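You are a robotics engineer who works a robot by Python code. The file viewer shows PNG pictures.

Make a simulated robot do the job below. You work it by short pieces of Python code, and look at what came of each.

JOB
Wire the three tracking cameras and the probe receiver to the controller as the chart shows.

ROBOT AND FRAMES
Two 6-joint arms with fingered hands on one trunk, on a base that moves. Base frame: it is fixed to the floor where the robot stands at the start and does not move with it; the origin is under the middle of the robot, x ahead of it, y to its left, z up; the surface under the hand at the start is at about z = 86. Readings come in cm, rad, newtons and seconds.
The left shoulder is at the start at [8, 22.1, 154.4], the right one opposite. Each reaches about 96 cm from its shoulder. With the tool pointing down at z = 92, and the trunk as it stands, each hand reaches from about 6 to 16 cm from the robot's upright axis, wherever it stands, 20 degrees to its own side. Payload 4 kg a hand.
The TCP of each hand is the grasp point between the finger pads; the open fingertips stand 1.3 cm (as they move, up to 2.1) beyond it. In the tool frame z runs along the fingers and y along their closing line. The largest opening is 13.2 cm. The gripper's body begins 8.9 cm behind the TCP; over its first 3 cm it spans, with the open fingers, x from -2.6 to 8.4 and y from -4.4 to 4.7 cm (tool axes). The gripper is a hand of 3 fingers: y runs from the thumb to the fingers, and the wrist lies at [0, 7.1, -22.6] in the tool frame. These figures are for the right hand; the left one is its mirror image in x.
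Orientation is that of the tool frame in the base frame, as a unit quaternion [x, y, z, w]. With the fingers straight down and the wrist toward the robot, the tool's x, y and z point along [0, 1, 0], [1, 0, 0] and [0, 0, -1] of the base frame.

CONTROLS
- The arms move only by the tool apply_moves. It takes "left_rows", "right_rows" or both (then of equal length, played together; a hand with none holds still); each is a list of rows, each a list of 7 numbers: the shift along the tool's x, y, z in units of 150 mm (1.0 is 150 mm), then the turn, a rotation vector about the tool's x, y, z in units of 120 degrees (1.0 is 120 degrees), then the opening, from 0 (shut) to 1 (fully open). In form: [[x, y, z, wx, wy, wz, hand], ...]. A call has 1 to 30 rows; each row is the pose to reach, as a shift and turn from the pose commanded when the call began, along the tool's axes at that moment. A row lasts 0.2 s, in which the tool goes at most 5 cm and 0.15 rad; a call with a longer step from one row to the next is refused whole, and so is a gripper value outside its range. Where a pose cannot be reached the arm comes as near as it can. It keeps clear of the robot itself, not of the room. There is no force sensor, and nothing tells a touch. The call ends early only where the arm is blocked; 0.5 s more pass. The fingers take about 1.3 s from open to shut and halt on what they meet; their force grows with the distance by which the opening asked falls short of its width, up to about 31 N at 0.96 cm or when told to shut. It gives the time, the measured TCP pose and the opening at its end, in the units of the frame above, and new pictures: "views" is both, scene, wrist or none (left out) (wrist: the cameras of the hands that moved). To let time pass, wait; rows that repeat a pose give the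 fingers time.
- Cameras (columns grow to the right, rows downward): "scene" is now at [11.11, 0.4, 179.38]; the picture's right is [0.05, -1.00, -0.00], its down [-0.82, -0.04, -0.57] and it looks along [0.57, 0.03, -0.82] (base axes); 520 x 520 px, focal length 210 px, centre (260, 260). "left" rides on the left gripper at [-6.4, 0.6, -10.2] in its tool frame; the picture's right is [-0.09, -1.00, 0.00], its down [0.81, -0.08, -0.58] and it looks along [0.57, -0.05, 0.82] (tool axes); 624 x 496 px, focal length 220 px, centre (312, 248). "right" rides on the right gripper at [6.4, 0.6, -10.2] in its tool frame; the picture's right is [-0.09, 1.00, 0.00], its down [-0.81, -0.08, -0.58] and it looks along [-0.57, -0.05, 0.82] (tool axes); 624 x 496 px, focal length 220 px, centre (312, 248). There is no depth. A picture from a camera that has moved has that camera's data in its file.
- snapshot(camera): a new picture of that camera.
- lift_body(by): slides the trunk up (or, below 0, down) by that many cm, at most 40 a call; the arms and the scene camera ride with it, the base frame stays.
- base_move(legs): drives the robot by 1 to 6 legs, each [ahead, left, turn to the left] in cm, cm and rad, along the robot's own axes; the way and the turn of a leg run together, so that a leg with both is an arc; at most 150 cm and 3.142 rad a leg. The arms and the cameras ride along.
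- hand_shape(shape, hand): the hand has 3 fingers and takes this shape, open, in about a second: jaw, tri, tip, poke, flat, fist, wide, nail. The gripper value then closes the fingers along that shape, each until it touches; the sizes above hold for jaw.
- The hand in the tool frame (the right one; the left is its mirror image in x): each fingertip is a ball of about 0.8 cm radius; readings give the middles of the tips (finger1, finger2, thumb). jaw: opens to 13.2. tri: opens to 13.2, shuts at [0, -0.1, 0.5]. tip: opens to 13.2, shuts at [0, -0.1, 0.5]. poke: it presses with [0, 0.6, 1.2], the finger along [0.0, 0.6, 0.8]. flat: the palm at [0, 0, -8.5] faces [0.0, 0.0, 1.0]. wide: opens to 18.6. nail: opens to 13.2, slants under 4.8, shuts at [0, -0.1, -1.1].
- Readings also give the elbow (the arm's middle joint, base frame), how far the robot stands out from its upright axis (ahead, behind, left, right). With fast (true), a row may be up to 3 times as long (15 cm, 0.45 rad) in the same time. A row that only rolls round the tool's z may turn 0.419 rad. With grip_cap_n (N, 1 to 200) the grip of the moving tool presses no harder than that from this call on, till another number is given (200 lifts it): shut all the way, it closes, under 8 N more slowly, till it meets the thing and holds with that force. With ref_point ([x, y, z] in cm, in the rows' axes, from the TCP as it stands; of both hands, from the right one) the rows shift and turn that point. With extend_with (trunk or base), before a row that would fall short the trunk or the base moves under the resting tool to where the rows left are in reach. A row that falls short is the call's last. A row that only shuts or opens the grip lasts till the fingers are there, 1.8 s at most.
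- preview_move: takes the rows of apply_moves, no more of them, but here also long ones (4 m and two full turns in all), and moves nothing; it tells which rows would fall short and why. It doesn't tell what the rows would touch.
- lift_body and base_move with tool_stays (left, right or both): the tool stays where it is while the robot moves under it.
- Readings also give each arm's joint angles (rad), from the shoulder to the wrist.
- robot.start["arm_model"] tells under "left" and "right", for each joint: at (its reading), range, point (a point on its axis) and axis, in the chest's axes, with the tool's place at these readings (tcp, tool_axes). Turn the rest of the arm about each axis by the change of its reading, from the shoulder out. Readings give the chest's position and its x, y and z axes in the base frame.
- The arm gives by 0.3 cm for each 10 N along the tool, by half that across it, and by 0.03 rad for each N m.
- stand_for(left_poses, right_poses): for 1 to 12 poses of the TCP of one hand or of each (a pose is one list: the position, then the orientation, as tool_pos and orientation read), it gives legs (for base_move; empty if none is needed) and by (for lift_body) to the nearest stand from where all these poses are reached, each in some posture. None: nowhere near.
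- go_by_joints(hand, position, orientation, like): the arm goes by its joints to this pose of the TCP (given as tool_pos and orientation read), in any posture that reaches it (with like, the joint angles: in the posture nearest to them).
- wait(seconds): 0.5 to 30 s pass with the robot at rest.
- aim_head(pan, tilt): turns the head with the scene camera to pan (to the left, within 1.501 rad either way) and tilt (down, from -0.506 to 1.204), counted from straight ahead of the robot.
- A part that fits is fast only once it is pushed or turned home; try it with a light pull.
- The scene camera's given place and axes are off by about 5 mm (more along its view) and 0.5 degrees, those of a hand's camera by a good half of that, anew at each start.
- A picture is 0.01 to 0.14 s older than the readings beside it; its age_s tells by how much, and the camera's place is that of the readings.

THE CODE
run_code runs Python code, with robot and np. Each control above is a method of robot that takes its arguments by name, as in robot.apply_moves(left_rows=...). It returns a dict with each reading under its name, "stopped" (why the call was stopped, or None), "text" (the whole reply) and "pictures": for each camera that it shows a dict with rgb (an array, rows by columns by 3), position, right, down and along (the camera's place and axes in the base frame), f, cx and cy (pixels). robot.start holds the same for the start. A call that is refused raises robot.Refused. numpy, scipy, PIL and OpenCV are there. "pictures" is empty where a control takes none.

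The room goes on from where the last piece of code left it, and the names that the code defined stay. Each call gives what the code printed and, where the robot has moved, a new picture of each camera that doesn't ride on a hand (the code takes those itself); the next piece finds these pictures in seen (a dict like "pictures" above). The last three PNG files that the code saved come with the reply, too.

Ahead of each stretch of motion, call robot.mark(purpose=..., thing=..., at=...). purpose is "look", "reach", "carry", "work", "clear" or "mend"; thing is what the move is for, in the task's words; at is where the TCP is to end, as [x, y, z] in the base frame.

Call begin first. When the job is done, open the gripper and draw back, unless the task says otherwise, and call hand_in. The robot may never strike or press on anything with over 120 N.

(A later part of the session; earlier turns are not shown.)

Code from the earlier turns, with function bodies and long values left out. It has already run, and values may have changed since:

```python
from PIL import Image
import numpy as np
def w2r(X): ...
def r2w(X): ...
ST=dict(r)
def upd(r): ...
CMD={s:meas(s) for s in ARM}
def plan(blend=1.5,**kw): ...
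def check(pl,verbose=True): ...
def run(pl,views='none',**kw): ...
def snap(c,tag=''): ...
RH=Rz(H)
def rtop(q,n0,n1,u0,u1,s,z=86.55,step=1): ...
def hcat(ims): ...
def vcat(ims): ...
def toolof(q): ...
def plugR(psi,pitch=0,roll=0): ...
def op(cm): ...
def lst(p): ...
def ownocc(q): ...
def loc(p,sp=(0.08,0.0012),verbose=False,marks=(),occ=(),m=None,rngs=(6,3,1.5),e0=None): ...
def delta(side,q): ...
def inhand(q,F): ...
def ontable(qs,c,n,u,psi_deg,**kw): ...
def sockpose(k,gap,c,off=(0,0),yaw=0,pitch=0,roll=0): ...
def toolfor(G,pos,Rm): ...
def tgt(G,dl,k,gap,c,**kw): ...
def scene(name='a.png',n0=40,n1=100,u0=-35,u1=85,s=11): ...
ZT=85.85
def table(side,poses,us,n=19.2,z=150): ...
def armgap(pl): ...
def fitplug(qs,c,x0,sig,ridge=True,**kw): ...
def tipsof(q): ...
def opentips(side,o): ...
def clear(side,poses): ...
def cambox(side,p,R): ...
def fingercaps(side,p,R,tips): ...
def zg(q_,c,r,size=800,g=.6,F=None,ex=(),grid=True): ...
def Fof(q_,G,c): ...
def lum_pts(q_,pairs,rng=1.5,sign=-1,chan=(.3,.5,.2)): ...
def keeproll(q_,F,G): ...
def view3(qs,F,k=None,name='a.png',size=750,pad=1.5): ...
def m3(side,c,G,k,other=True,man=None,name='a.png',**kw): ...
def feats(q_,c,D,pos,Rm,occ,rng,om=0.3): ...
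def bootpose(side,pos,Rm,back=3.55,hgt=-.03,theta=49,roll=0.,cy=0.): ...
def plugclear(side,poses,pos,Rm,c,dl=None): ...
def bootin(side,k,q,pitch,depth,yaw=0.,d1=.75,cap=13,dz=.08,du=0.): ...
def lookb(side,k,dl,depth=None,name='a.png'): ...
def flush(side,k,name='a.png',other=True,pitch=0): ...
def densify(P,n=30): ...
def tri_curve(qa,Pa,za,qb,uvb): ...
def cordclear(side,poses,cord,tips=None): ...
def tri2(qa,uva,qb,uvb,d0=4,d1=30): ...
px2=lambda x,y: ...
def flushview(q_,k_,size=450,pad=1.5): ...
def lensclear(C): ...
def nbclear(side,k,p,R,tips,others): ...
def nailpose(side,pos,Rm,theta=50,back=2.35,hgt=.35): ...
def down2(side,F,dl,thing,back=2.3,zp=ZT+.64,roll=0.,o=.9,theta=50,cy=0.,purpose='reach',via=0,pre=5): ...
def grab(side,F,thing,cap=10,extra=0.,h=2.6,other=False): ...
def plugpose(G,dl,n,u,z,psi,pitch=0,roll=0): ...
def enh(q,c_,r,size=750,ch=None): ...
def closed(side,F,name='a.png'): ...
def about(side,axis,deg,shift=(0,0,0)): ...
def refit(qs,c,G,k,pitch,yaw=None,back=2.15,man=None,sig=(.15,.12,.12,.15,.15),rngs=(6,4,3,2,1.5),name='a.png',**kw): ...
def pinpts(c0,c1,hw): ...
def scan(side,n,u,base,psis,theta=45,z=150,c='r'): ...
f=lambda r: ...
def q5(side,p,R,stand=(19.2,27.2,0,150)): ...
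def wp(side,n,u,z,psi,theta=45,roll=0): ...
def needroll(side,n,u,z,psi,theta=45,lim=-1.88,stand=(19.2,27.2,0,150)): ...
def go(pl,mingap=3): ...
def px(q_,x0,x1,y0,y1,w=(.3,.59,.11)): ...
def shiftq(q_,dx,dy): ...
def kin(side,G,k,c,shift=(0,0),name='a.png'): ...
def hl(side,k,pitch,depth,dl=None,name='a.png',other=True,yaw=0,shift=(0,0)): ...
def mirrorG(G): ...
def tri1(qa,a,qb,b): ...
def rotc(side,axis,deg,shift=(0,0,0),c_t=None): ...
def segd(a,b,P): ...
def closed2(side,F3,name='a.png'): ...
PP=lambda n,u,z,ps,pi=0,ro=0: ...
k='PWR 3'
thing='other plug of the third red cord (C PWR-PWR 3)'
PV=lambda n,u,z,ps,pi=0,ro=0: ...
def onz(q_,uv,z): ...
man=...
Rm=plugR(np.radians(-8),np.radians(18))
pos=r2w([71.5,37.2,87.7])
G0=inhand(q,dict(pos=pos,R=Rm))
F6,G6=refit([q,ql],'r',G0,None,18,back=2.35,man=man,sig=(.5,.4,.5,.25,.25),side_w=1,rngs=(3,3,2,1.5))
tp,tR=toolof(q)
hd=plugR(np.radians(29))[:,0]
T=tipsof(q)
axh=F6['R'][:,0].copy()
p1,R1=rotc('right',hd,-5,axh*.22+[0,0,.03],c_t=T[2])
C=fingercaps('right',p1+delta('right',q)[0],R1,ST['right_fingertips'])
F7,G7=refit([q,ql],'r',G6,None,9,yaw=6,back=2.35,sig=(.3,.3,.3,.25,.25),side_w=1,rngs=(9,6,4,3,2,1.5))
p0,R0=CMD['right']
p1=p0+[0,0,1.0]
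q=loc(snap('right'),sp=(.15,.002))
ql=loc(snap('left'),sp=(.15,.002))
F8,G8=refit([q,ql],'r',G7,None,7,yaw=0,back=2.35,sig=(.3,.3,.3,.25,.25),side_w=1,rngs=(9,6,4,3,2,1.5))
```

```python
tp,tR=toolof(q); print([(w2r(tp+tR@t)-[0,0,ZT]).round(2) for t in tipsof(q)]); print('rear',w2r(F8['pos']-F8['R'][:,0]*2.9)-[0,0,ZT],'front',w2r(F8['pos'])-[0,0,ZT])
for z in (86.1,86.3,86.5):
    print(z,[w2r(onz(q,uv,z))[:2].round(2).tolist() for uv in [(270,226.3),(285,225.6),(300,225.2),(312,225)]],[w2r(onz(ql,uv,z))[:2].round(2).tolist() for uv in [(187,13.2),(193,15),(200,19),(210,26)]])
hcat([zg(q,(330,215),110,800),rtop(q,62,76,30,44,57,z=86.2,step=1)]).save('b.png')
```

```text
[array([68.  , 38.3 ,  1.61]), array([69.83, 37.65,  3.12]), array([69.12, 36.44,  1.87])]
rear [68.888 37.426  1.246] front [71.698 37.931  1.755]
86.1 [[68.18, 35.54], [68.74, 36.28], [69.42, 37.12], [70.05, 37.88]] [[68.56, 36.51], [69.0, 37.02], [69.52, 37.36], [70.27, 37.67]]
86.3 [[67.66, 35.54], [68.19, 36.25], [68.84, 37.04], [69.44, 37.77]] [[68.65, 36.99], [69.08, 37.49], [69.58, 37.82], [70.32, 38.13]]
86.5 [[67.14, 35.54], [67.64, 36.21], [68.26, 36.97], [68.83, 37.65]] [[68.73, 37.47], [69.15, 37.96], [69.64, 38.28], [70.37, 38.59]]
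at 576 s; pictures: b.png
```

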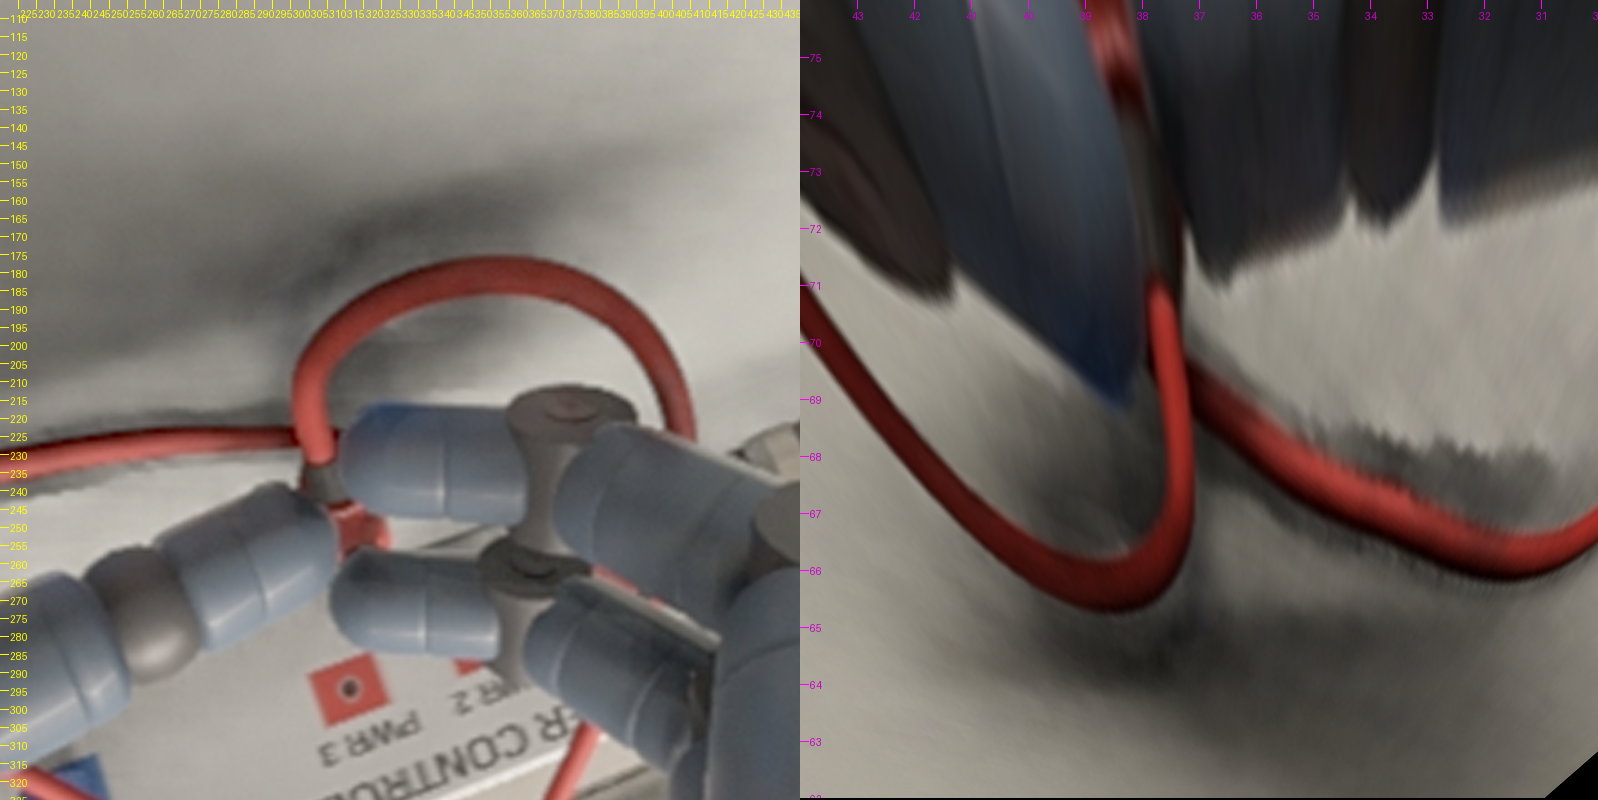

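```python
upd(robot.wait(seconds=1.0)); qa,qla=q,ql
q=loc(snap('right'),sp=(.15,.002)); ql=loc(snap('left'),sp=(.15,.002)); print(ST['right_fingertips'])
F9,G9=refit([q,ql],'r',G8,None,10,back=2.35,sig=(.2,.2,.2,.2,.2),side_w=1,rngs=(4,3,2,1.5))
vcat([hcat([zg(qa,(312,240),25,600),zg(qla,(205,42),32,600)]),hcat([zg(q,(312,240),25,600),zg(ql,(205,42),32,600)])]).save('b.png')
```

```text
[[1.21, 0.98, -0.97], [-1.23, 0.61, -1.21], [0.01, -0.75, -1.27]]
pivot shift [-0.05 -0.   -0.01] yaw,pitch [10.3  9.7] tip sd [0.021 0.018 0.016] n [34, 74] rms 0.32
front face from pinch [ 2.97 -0.87  0.04] yaw,pitch,roll [-19.2   8.5  -6.1] tips rel [[-3.41, 1.0, 0.3], [-1.58, 0.04, 1.68], [-2.7, -1.02, 0.6]]
at 577 s; pictures: scene, a.png, b.png
```

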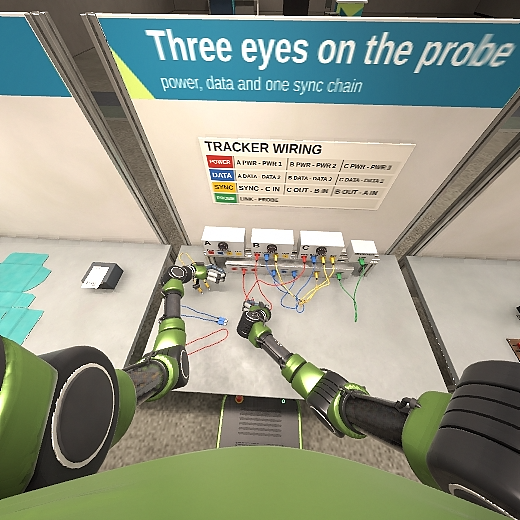

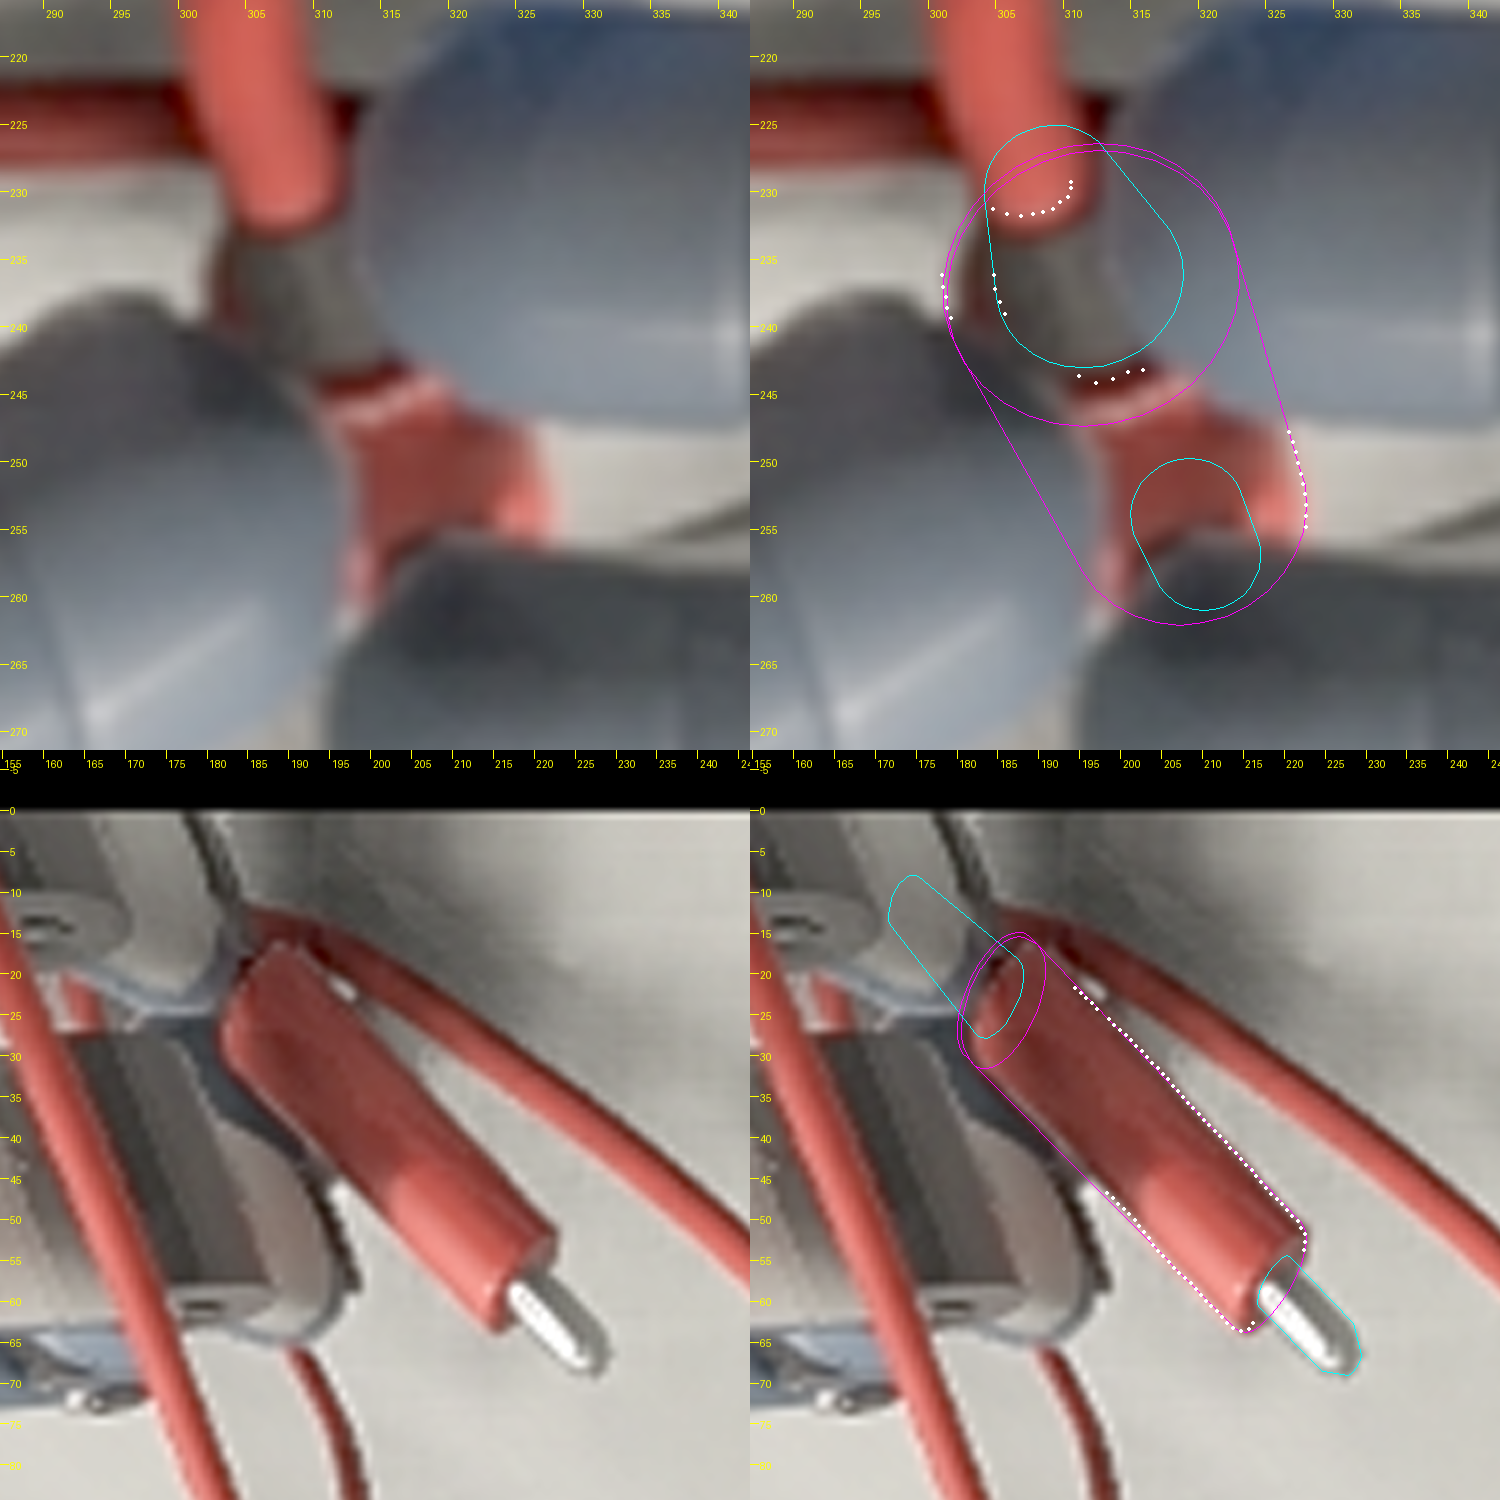

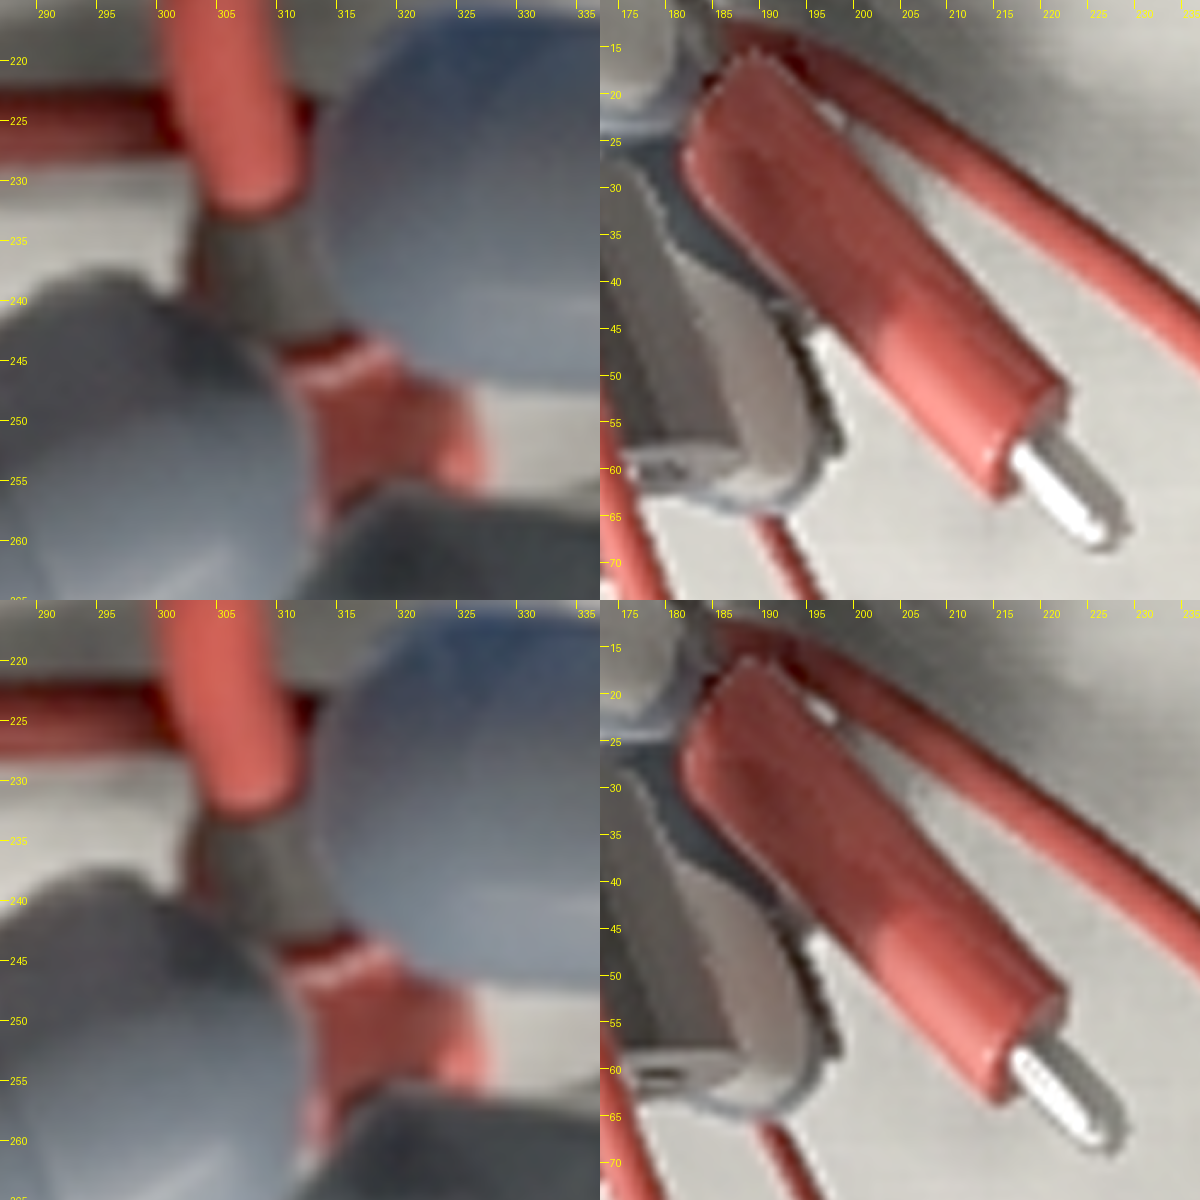

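```python
tips=np.array(ST['right_fingertips']); dl=delta('right',q); print(w2r(dl[0]).round(2))
for ro in (-5,0,5):
    for gap in (.2,-.92):
        p_,R_=toolfor(G9,*sockpose(k,gap,'r',roll=np.radians(ro))); print(ro,gap,f(nbclear('right',k,p_,R_,tips,['PWR 2'])))
kw=dict(roll=np.radians(2),yaw=0,pitch=np.radians(3))
a1=plugpose(G9,dl,76,38.2,89.6,4,6,0); a_=tgt(G9,dl,k,1.2,'r',**kw)
pl=plan(blend=1.,right=[(*a1,0.,.55),(*a_,0.,.55)])
if check(pl) and armgap(pl)>2:
    robot.mark(purpose='carry',thing=thing+' to PWR 3',at=lst(a_[0])); run(pl)
    F2,G2,dl2,qs=m3('right','r',G9,k,other=True,sig=(.15,.12,.12,.12,.15),back=2.9)
    hcat([Image.fromarray(qs[0]['rgb']).resize((880,700)),Image.fromarray(qs[1]['rgb']).resize((880,700))]).save('b.png')
else: print(armgap(pl))
```

```text
[-0.02 -0.35 -0.05]
-5 0.2 [1.55, 1.84, 11.26]
-5 -0.92 [1.32, 0.72, 10.78]
0 0.2 [1.81, 1.84, 10.84]
0 -0.92 [1.57, 0.72, 10.34]
5 0.2 [2.08, 1.84, 10.5]
5 -0.92 [1.83, 0.72, 9.99]
right rows 7 min margin [1.08 1.26 0.83 2.09 0.75 2.65] max step 0.1 end q [-0.59  0.42  0.    0.86 -0.6  -1.17 -0.34]
right t 579.2 rig [82.13 38.26 89.54] err [-0.06 -0.15 -0.19] rot [ 0.2  -0.02  0.03] open 0.0
pivot shift [ 0.99 -0.03 -0.6 ] yaw,pitch [-33.3  38.6] tip sd [0.048 0.271 0.215] n [6, 21] rms 0.79
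tip-socket [-1.6  -1.43  1.42] ypr [-33.3  38.6   0. ] | if unmoved in hand [-1.27  0.22 -0.16]
front face from pinch [ 2.48 -1.86  1.26] yaw,pitch,roll [-49.4  47.6   9.2] tips rel [[-3.57, -0.51, 1.81], [-1.15, -0.2, 1.54], [-2.34, -1.17, 1.06]]
true-cmd [-0.09 -0.12 -0.22] tips [[1.19, 0.52, -1.18], [-1.26, 0.44, -1.25], [0.02, -0.49, -1.31]]
at 579 s; pictures: scene, a.png, b.png
```

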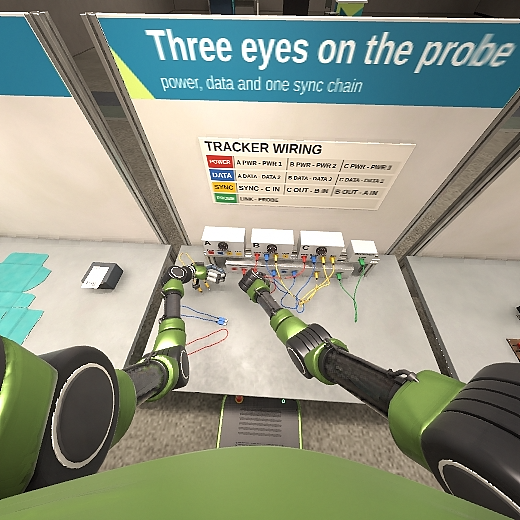

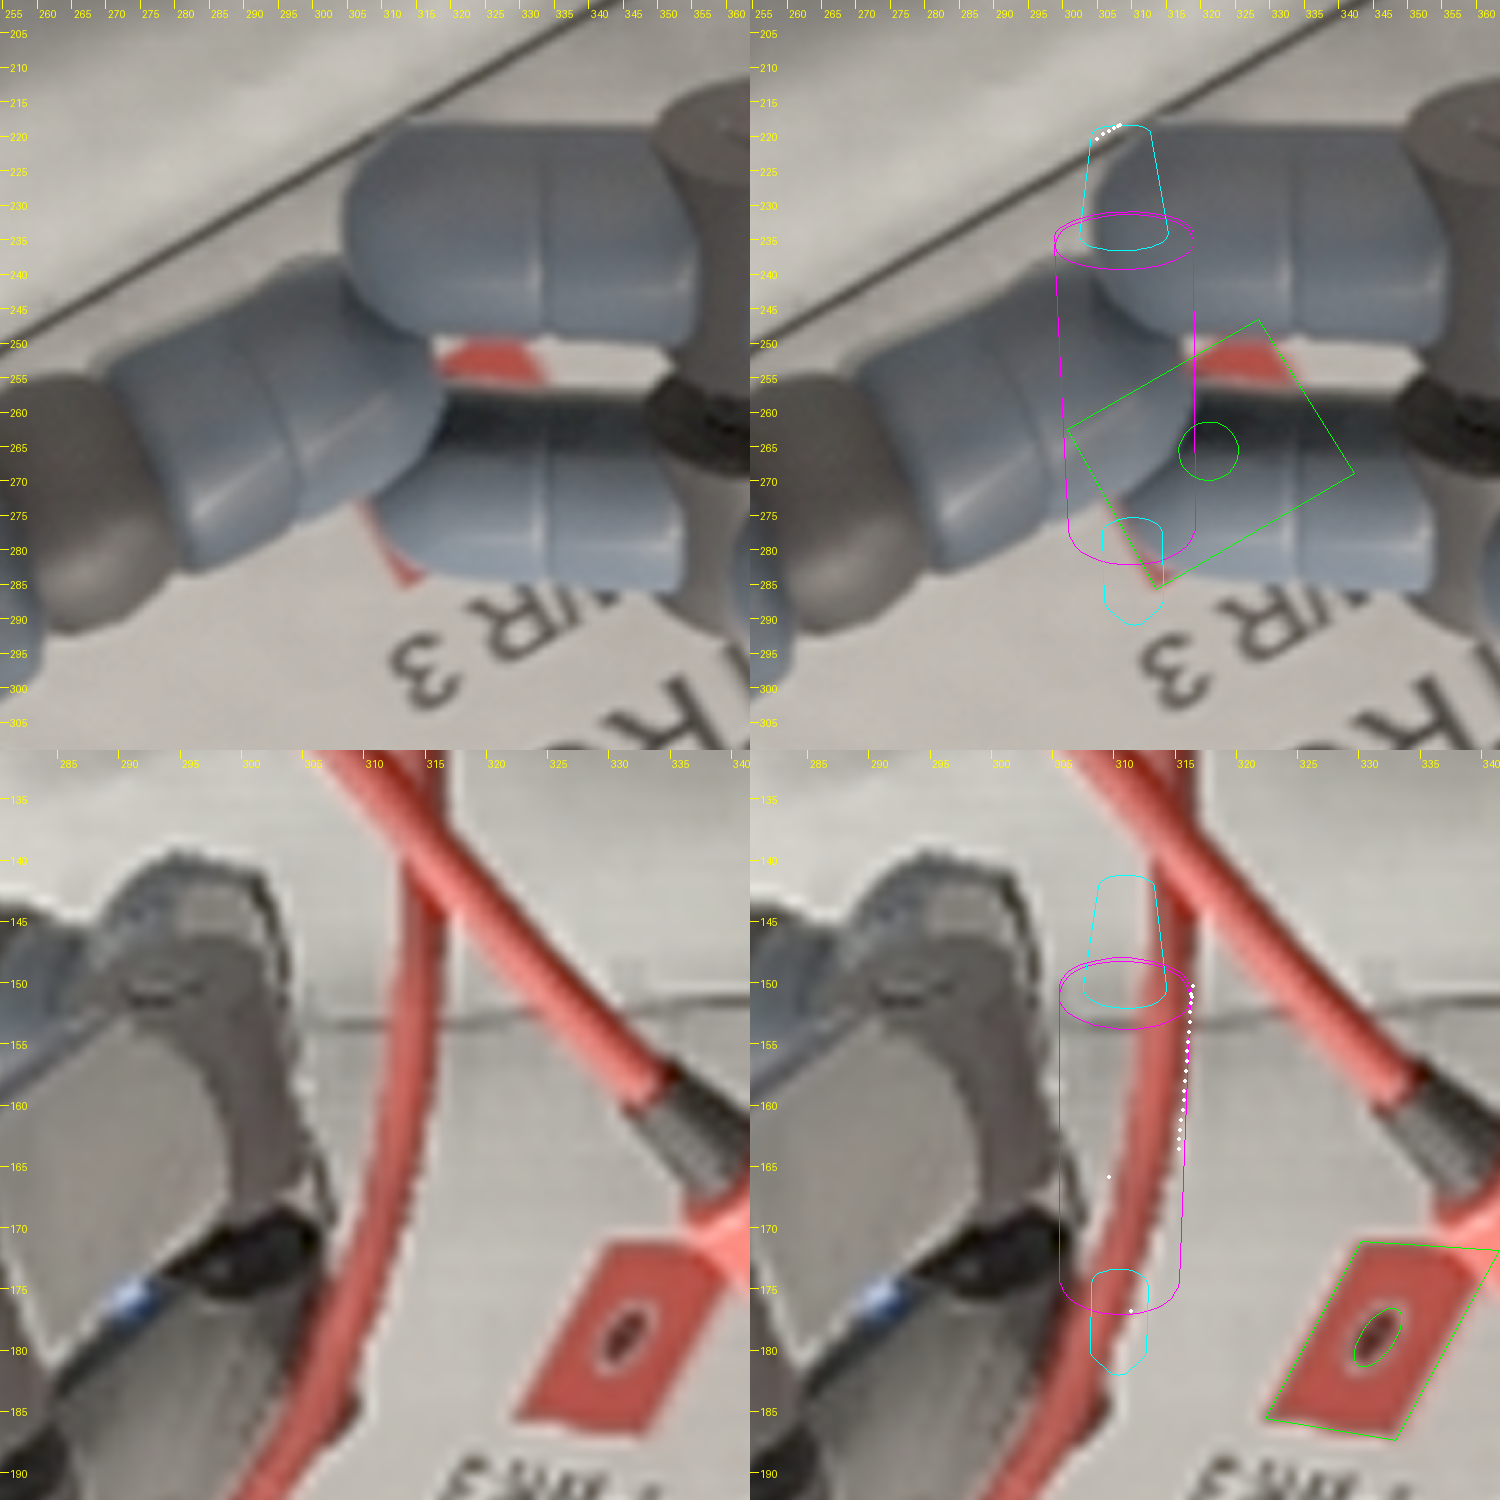

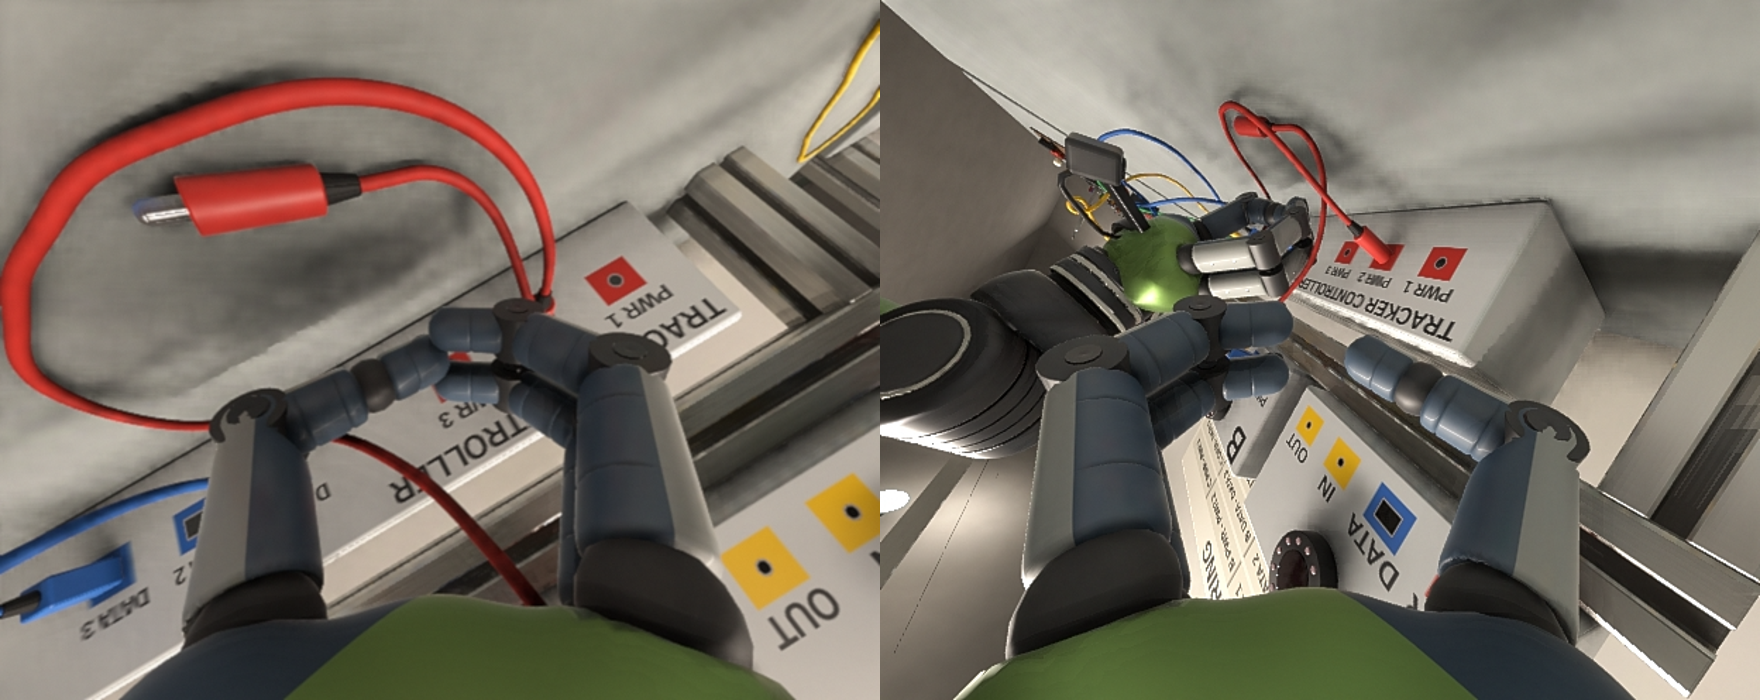

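```python
Fx=ontable([qs[0]],'r',77,35.5,-80,rngs=(25,14,8,5,3,2,1.5))
p0,R0=CMD['right']; pe,Re=wp('right',58,16,96,50,60,0)
pl=plan(blend=1.5,right=[(p0+r2w([-6,0,2]),R0,op(1),.6),(*wp('right',64,33,96,28,48,0),op(1.6),.9),(pe,Re,op(2),.9)])
robot.mark(purpose='mend',thing=thing,at=lst(pe))
if go(pl):
    ql=loc(snap('left'),sp=(.15,.002)); qr=loc(snap('right'),sp=(.15,.002)); qS=scene('c.png',56,98,8,56,22)
    hcat([Image.fromarray(qr['rgb']).resize((880,700)),Image.fromarray(ql['rgb']).resize((880,700))]).save('b.png')
```

```text
r mid [75.8  36.2  86.41] ypr [-113.7    0.3   -0. ] sd [0.01 0.01 0.01] [0.2 0.3 0.1] n [139] rms 0.68 bias [-0.1  -0.22] bw 0.74
right rows 13 min margin [1.08 0.57 0.64 2.11 0.6  1.15] max step 0.59 end q [ 0.13 -0.58  0.    1.91  0.2  -0.46 -1.85]
arm gap 6.7
right t 582.6 rig [58.93 16.27 95.96] err [ 0.1  -0.24 -0.12] rot [-0.14 -0.06 -0.05] open 1.8
at 583 s; pictures: scene, c.png, b.png
```

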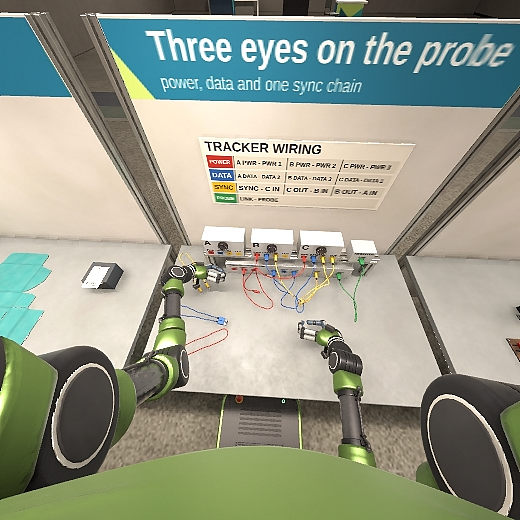

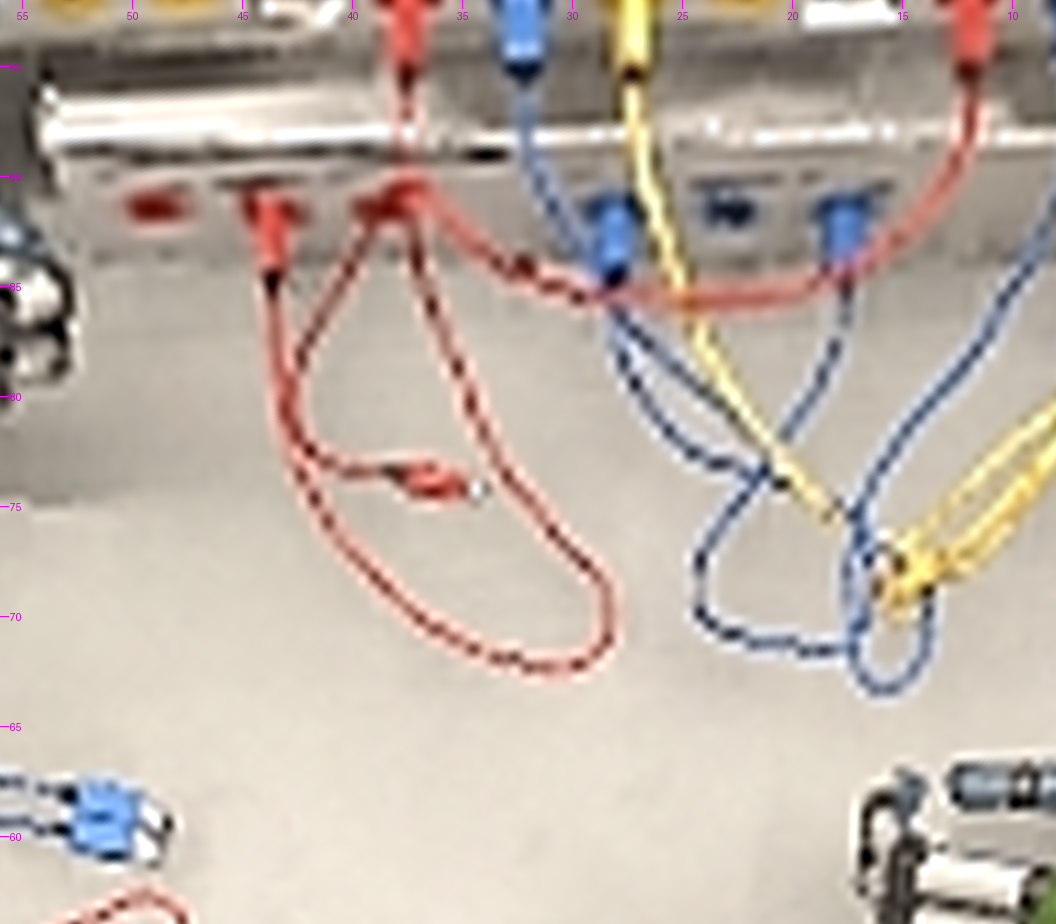

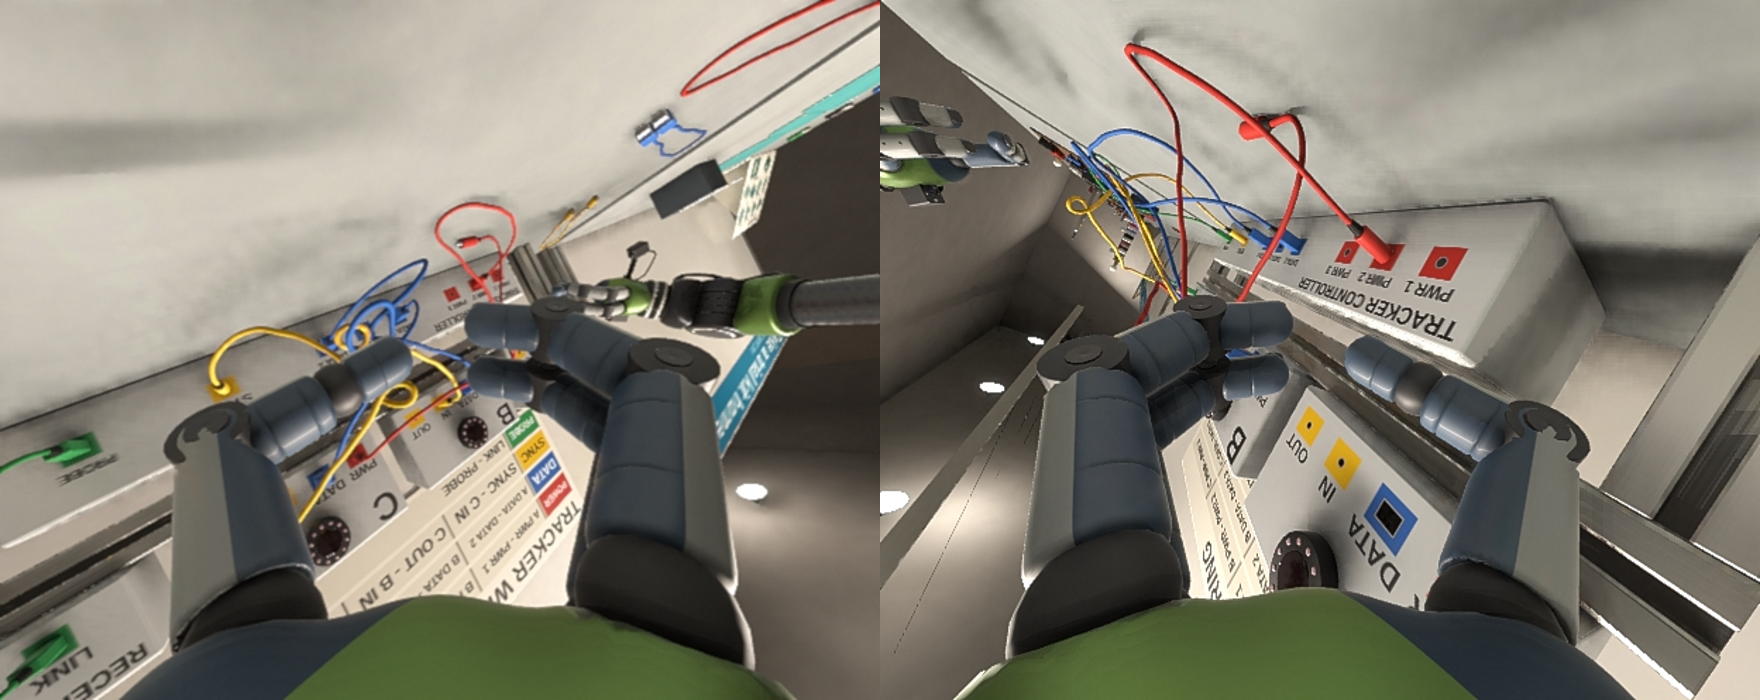

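```python
hcat([zg(qr,(335,170),35,800),zg(ql,(275,105),50,800)]).save('b.png')
Fp=fitplug([qr,ql],'r',[76.1,36.3,86.8,np.radians(-103),.1,0],[.5,.5,.5,.3,.3,.001],occ=[ownocc(qr),ownocc(ql)],sb=.1,rngs=(5,3,2,1.5),ridge=False); view3([qr,ql],Fp,pad=2.5)
```

```text
r mid [75.97 37.18 86.82] ypr [-98.3  -2.6   0. ] sd [0.02 0.07 0.03] [0.8 0.9 0.1] n [26, 56] rms 0.5 bias [-0.16 -0.17] bw 0.74
at 583 s; pictures: b.png, a.png
```

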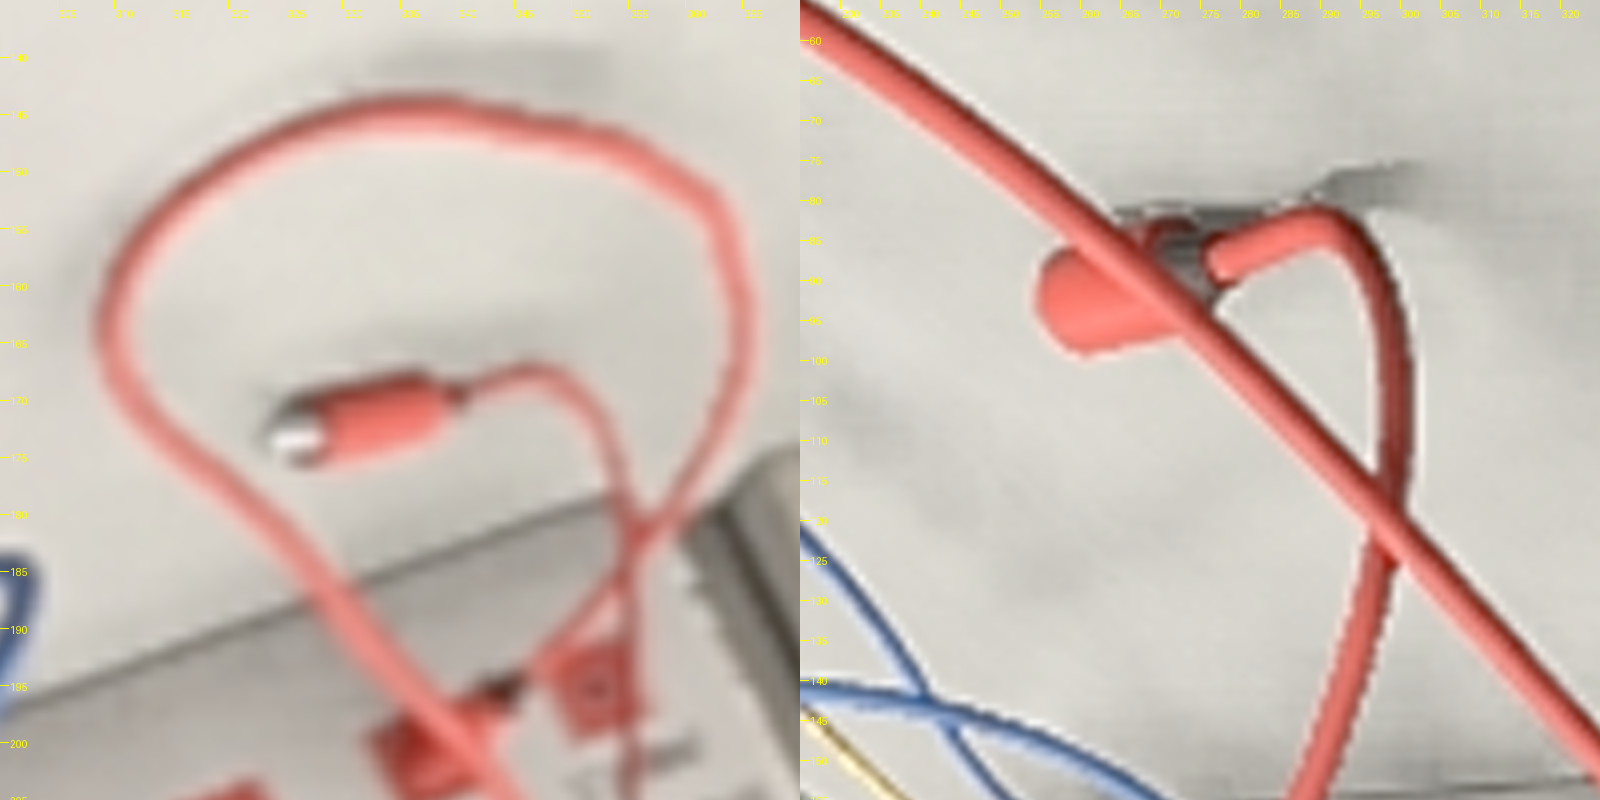

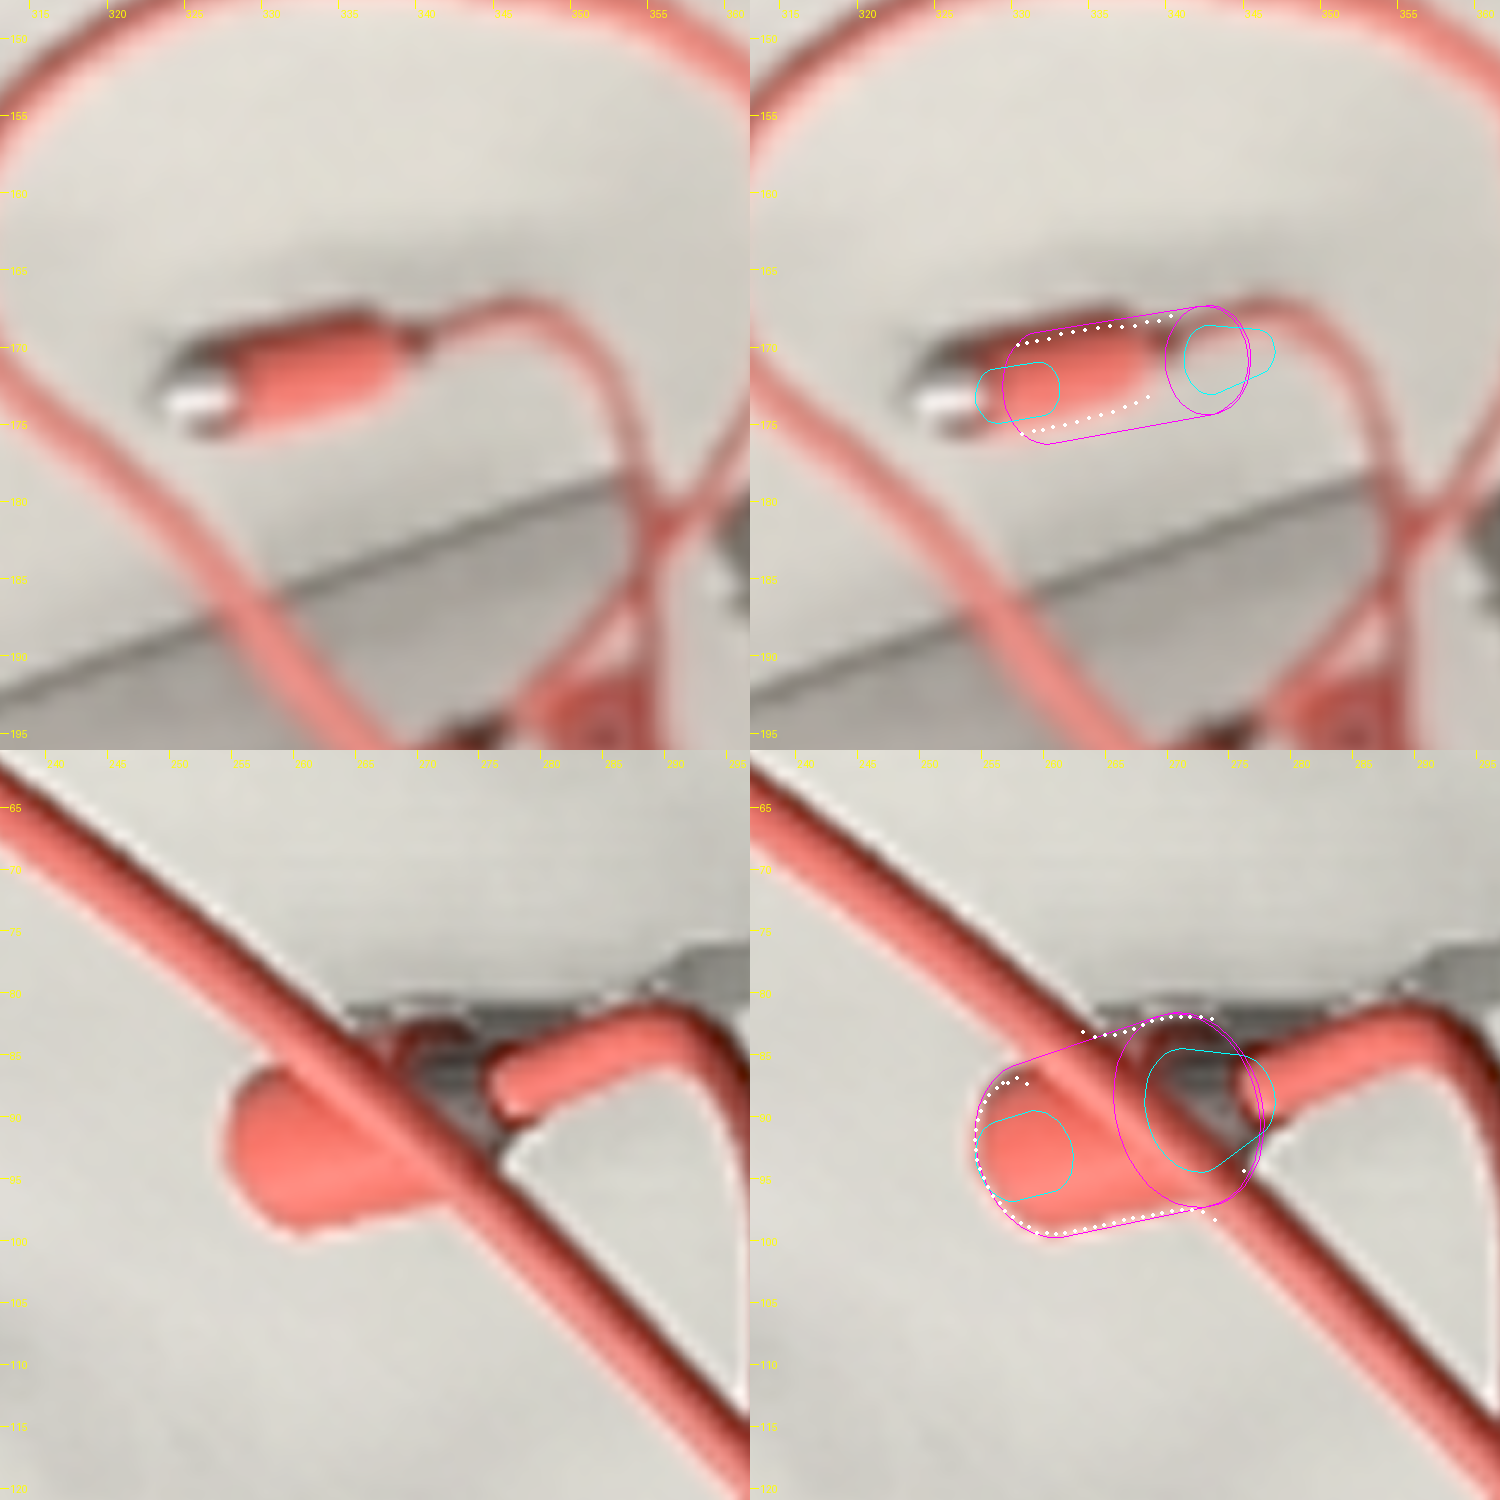

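```python
F=ontable([qr,ql],'r',76.1,36.2,-102,rngs=(4,3,2,1.5))
s_=624/880
uv3=np.array([(279,87),(289,83),(295,88),(299,100),(299,115),(296,130),(290,148),(283,165),(272,188),(258,210)])
c3=tri_curve(qS,[(76.6,39),(76.6,40.5),(77.3,42),(79,43),(82,42.3),(85,40.6),(88,38.8)],86.4,ql,uv3); print(c3.round(1))
uv2=np.array([(1350-880,225),(1320-880,190),(1290-880,155),(1255-880,118),(1210-880,86),(1170-880,62),(1135-880,46)])*s_
c2=tri_curve(qS,[(82,43.5),(78,42.7),(75,41.3),(72.5,39.5),(70.3,37.2),(68.7,34.5)],86.4,ql,uv2); print(c2.round(1))
uv4=np.array([(1130-880,52),(1148-880,72),(1170-880,100),(1180-880,140),(1182-880,200),(1183-880,260),(1188-880,300)])*s_
c4=tri_curve(qS,[(68.5,29.3),(71.5,28.6),(74.5,31.5),(78,33.9),(82,35.4),(86,37)],86.4,ql,uv4); print(c4.round(1))
def poly(A,n=6): A=np.array([r2w(a[:3]) for a in A]); return np.vstack([np.linspace(a,b,n) for a,b in zip(A[:-1],A[1:])])
R3c=poly(list(c3[2:])+[(80,36,100),(77,28,101),(77,20,102)]); R2a=poly(c2); R2b=poly(c4)
for th in (43,38,50):
  for ro in (-4,5):
    P_=[(*wp('left',76.2,37,86.7+h,-108,th,ro),op(1.3)) for h in (0,2.5,5)]
    print(th,ro,'R3',cordclear('left',P_,R3c),'R2 low',cordclear('left',P_,R2a),'R2 rising',cordclear('left',P_,R2b),clear('left',P_[:1]),f(nbclear('left','PWR 3',*P_[0][:2],opentips('left',1.3),['PWR 2'])),(cambox('left',*P_[0][:2])@RH).mean(0).round(1),'wrist',w2r(P_[0][0]+P_[0][1]@[0,7.1,-22.6]).round(0))
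    table('left',[p[:2] for p in P_],[31.4],n=19,z=155.5)
```

```text
r mid [76.11 36.27 86.44] ypr [-99.6   0.    0. ] sd [0.01 0.05 0.01] [0.5 0.3 0.1] n [30, 58] rms 0.57 bias [-0.05 -0.25] bw 0.74
[[76.7 39.  86.2  0.1]
 [76.2 40.4 87.1  0.6]
 [77.  41.9 86.9  0.1]
 [78.  42.8 88.3  0.1]
 [79.2 41.8 91.4  0.2]
 [80.  39.8 94.9  0. ]
 [81.  38.  97.5  7. ]]
[[80.3 43.1 89.4  0.1]
 [76.8 42.4 88.6  0.5]
 [74.2 41.1 88.1  0.3]
 [71.9 39.4 87.8  0.1]
 [69.8 37.1 87.4  0.3]
 [68.5 34.5 86.8  0.3]]
[[68.7 29.3 86.   1.6]
 [71.3 28.6 86.9  0.1]
 [72.9 31.5 89.8  0.4]
 [74.4 33.8 93.3  0.5]
 [76.  35.  97.   0.2]
 [77.9 36.3 99.8  6.7]]
43 -4 R3 [0.3, 0.3, 0.4] R2 low [0.6, 2.2, 4.0] R2 rising [2.5, 1.3, 0.5] ('max n', [83.3], 'min z', [-0.23]) [0.89, 2.9, 16.25] [75.7 48.7 89.7] wrist [ 75.  50. 106.]
left 19 31.4 155.5 ['0.01[0.6 -0.8 -3.0|0.8]', '0.09[0.6 -0.9 -2.9|1.0]', '0.15[0.5 -0.9 -2.8|1.1]']
43 5 R3 [-0.3, -0.1, 0.1] R2 low [-0.0, 1.7, 3.8] R2 rising [2.8, 1.6, 0.7] ('max n', [83.1], 'min z', [-0.08]) [1.05, 3.14, 16.02] [75.3 48.8 89.1] wrist [ 72.  51. 104.]
left 19 31.4 155.5 ['-0.12[0.8 -0.7 3.1|0.9]', '-0.06[0.7 -0.7 -3.1|1.0]', '0.02[0.7 -0.8 -3.0|1.2]']
38 -4 R3 [0.0, 0.1, 0.2] R2 low [0.7, 2.3, 4.1] R2 rising [2.4, 1.2, 0.4] ('max n', [83.3], 'min z', [-0.21]) [1.43, 2.93, 16.08] [75.7 48.4 90.7] wrist [ 74.  48. 107.]
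left 19 31.4 155.5 ['0.10[0.5 -0.8 -2.9|0.9]', '0.16[0.5 -0.8 -2.8|1.0]', '0.21[0.4 -0.9 -2.8|1.1]']
38 5 R3 [-0.5, -0.3, -0.1] R2 low [0.1, 1.7, 3.8] R2 rising [2.7, 1.6, 0.6] ('max n', [83.0], 'min z', [-0.09]) [1.57, 3.22, 15.87] [75.1 48.6 90. ] wrist [ 71.  49. 105.]
left 19 31.4 155.5 ['-0.05[0.6 -0.7 -3.1|1.0]', '0.03[0.6 -0.7 -3.0|1.1]', '0.09[0.5 -0.8 -2.9|1.2]']
50 -4 R3 [0.6, 0.6, 0.6] R2 low [0.4, 2.0, 3.6] R2 rising [2.7, 1.5, 0.7] ('max n', [83.4], 'min z', [-0.25]) [0.07, 2.89, 16.53] [75.7 48.9 88.4] wrist [ 75.  52. 104.]
left 19 31.4 155.5 ['-0.13[0.8 -0.8 -3.1|0.7]', '-0.02[0.7 -0.9 -3.0|0.8]', '0.07[0.7 -0.9 -2.9|1.0]']
50 5 R3 [0.1, 0.2, 0.4] R2 low [-0.1, 1.7, 3.8] R2 rising [3.0, 1.8, 0.8] ('max n', [83.2], 'min z', [-0.05]) [0.29, 3.05, 16.36] [75.5 49.  87.7] wrist [ 73.  53. 103.]
left 19 31.4 155.5 ['0.04[1.0 -0.7 3.0|0.8]', '-0.09[0.9 -0.8 3.1|0.9]', '-0.09[0.8 -0.8 -3.1|1.1]']
at 583 s; pictures: none, as the robot has not moved
```

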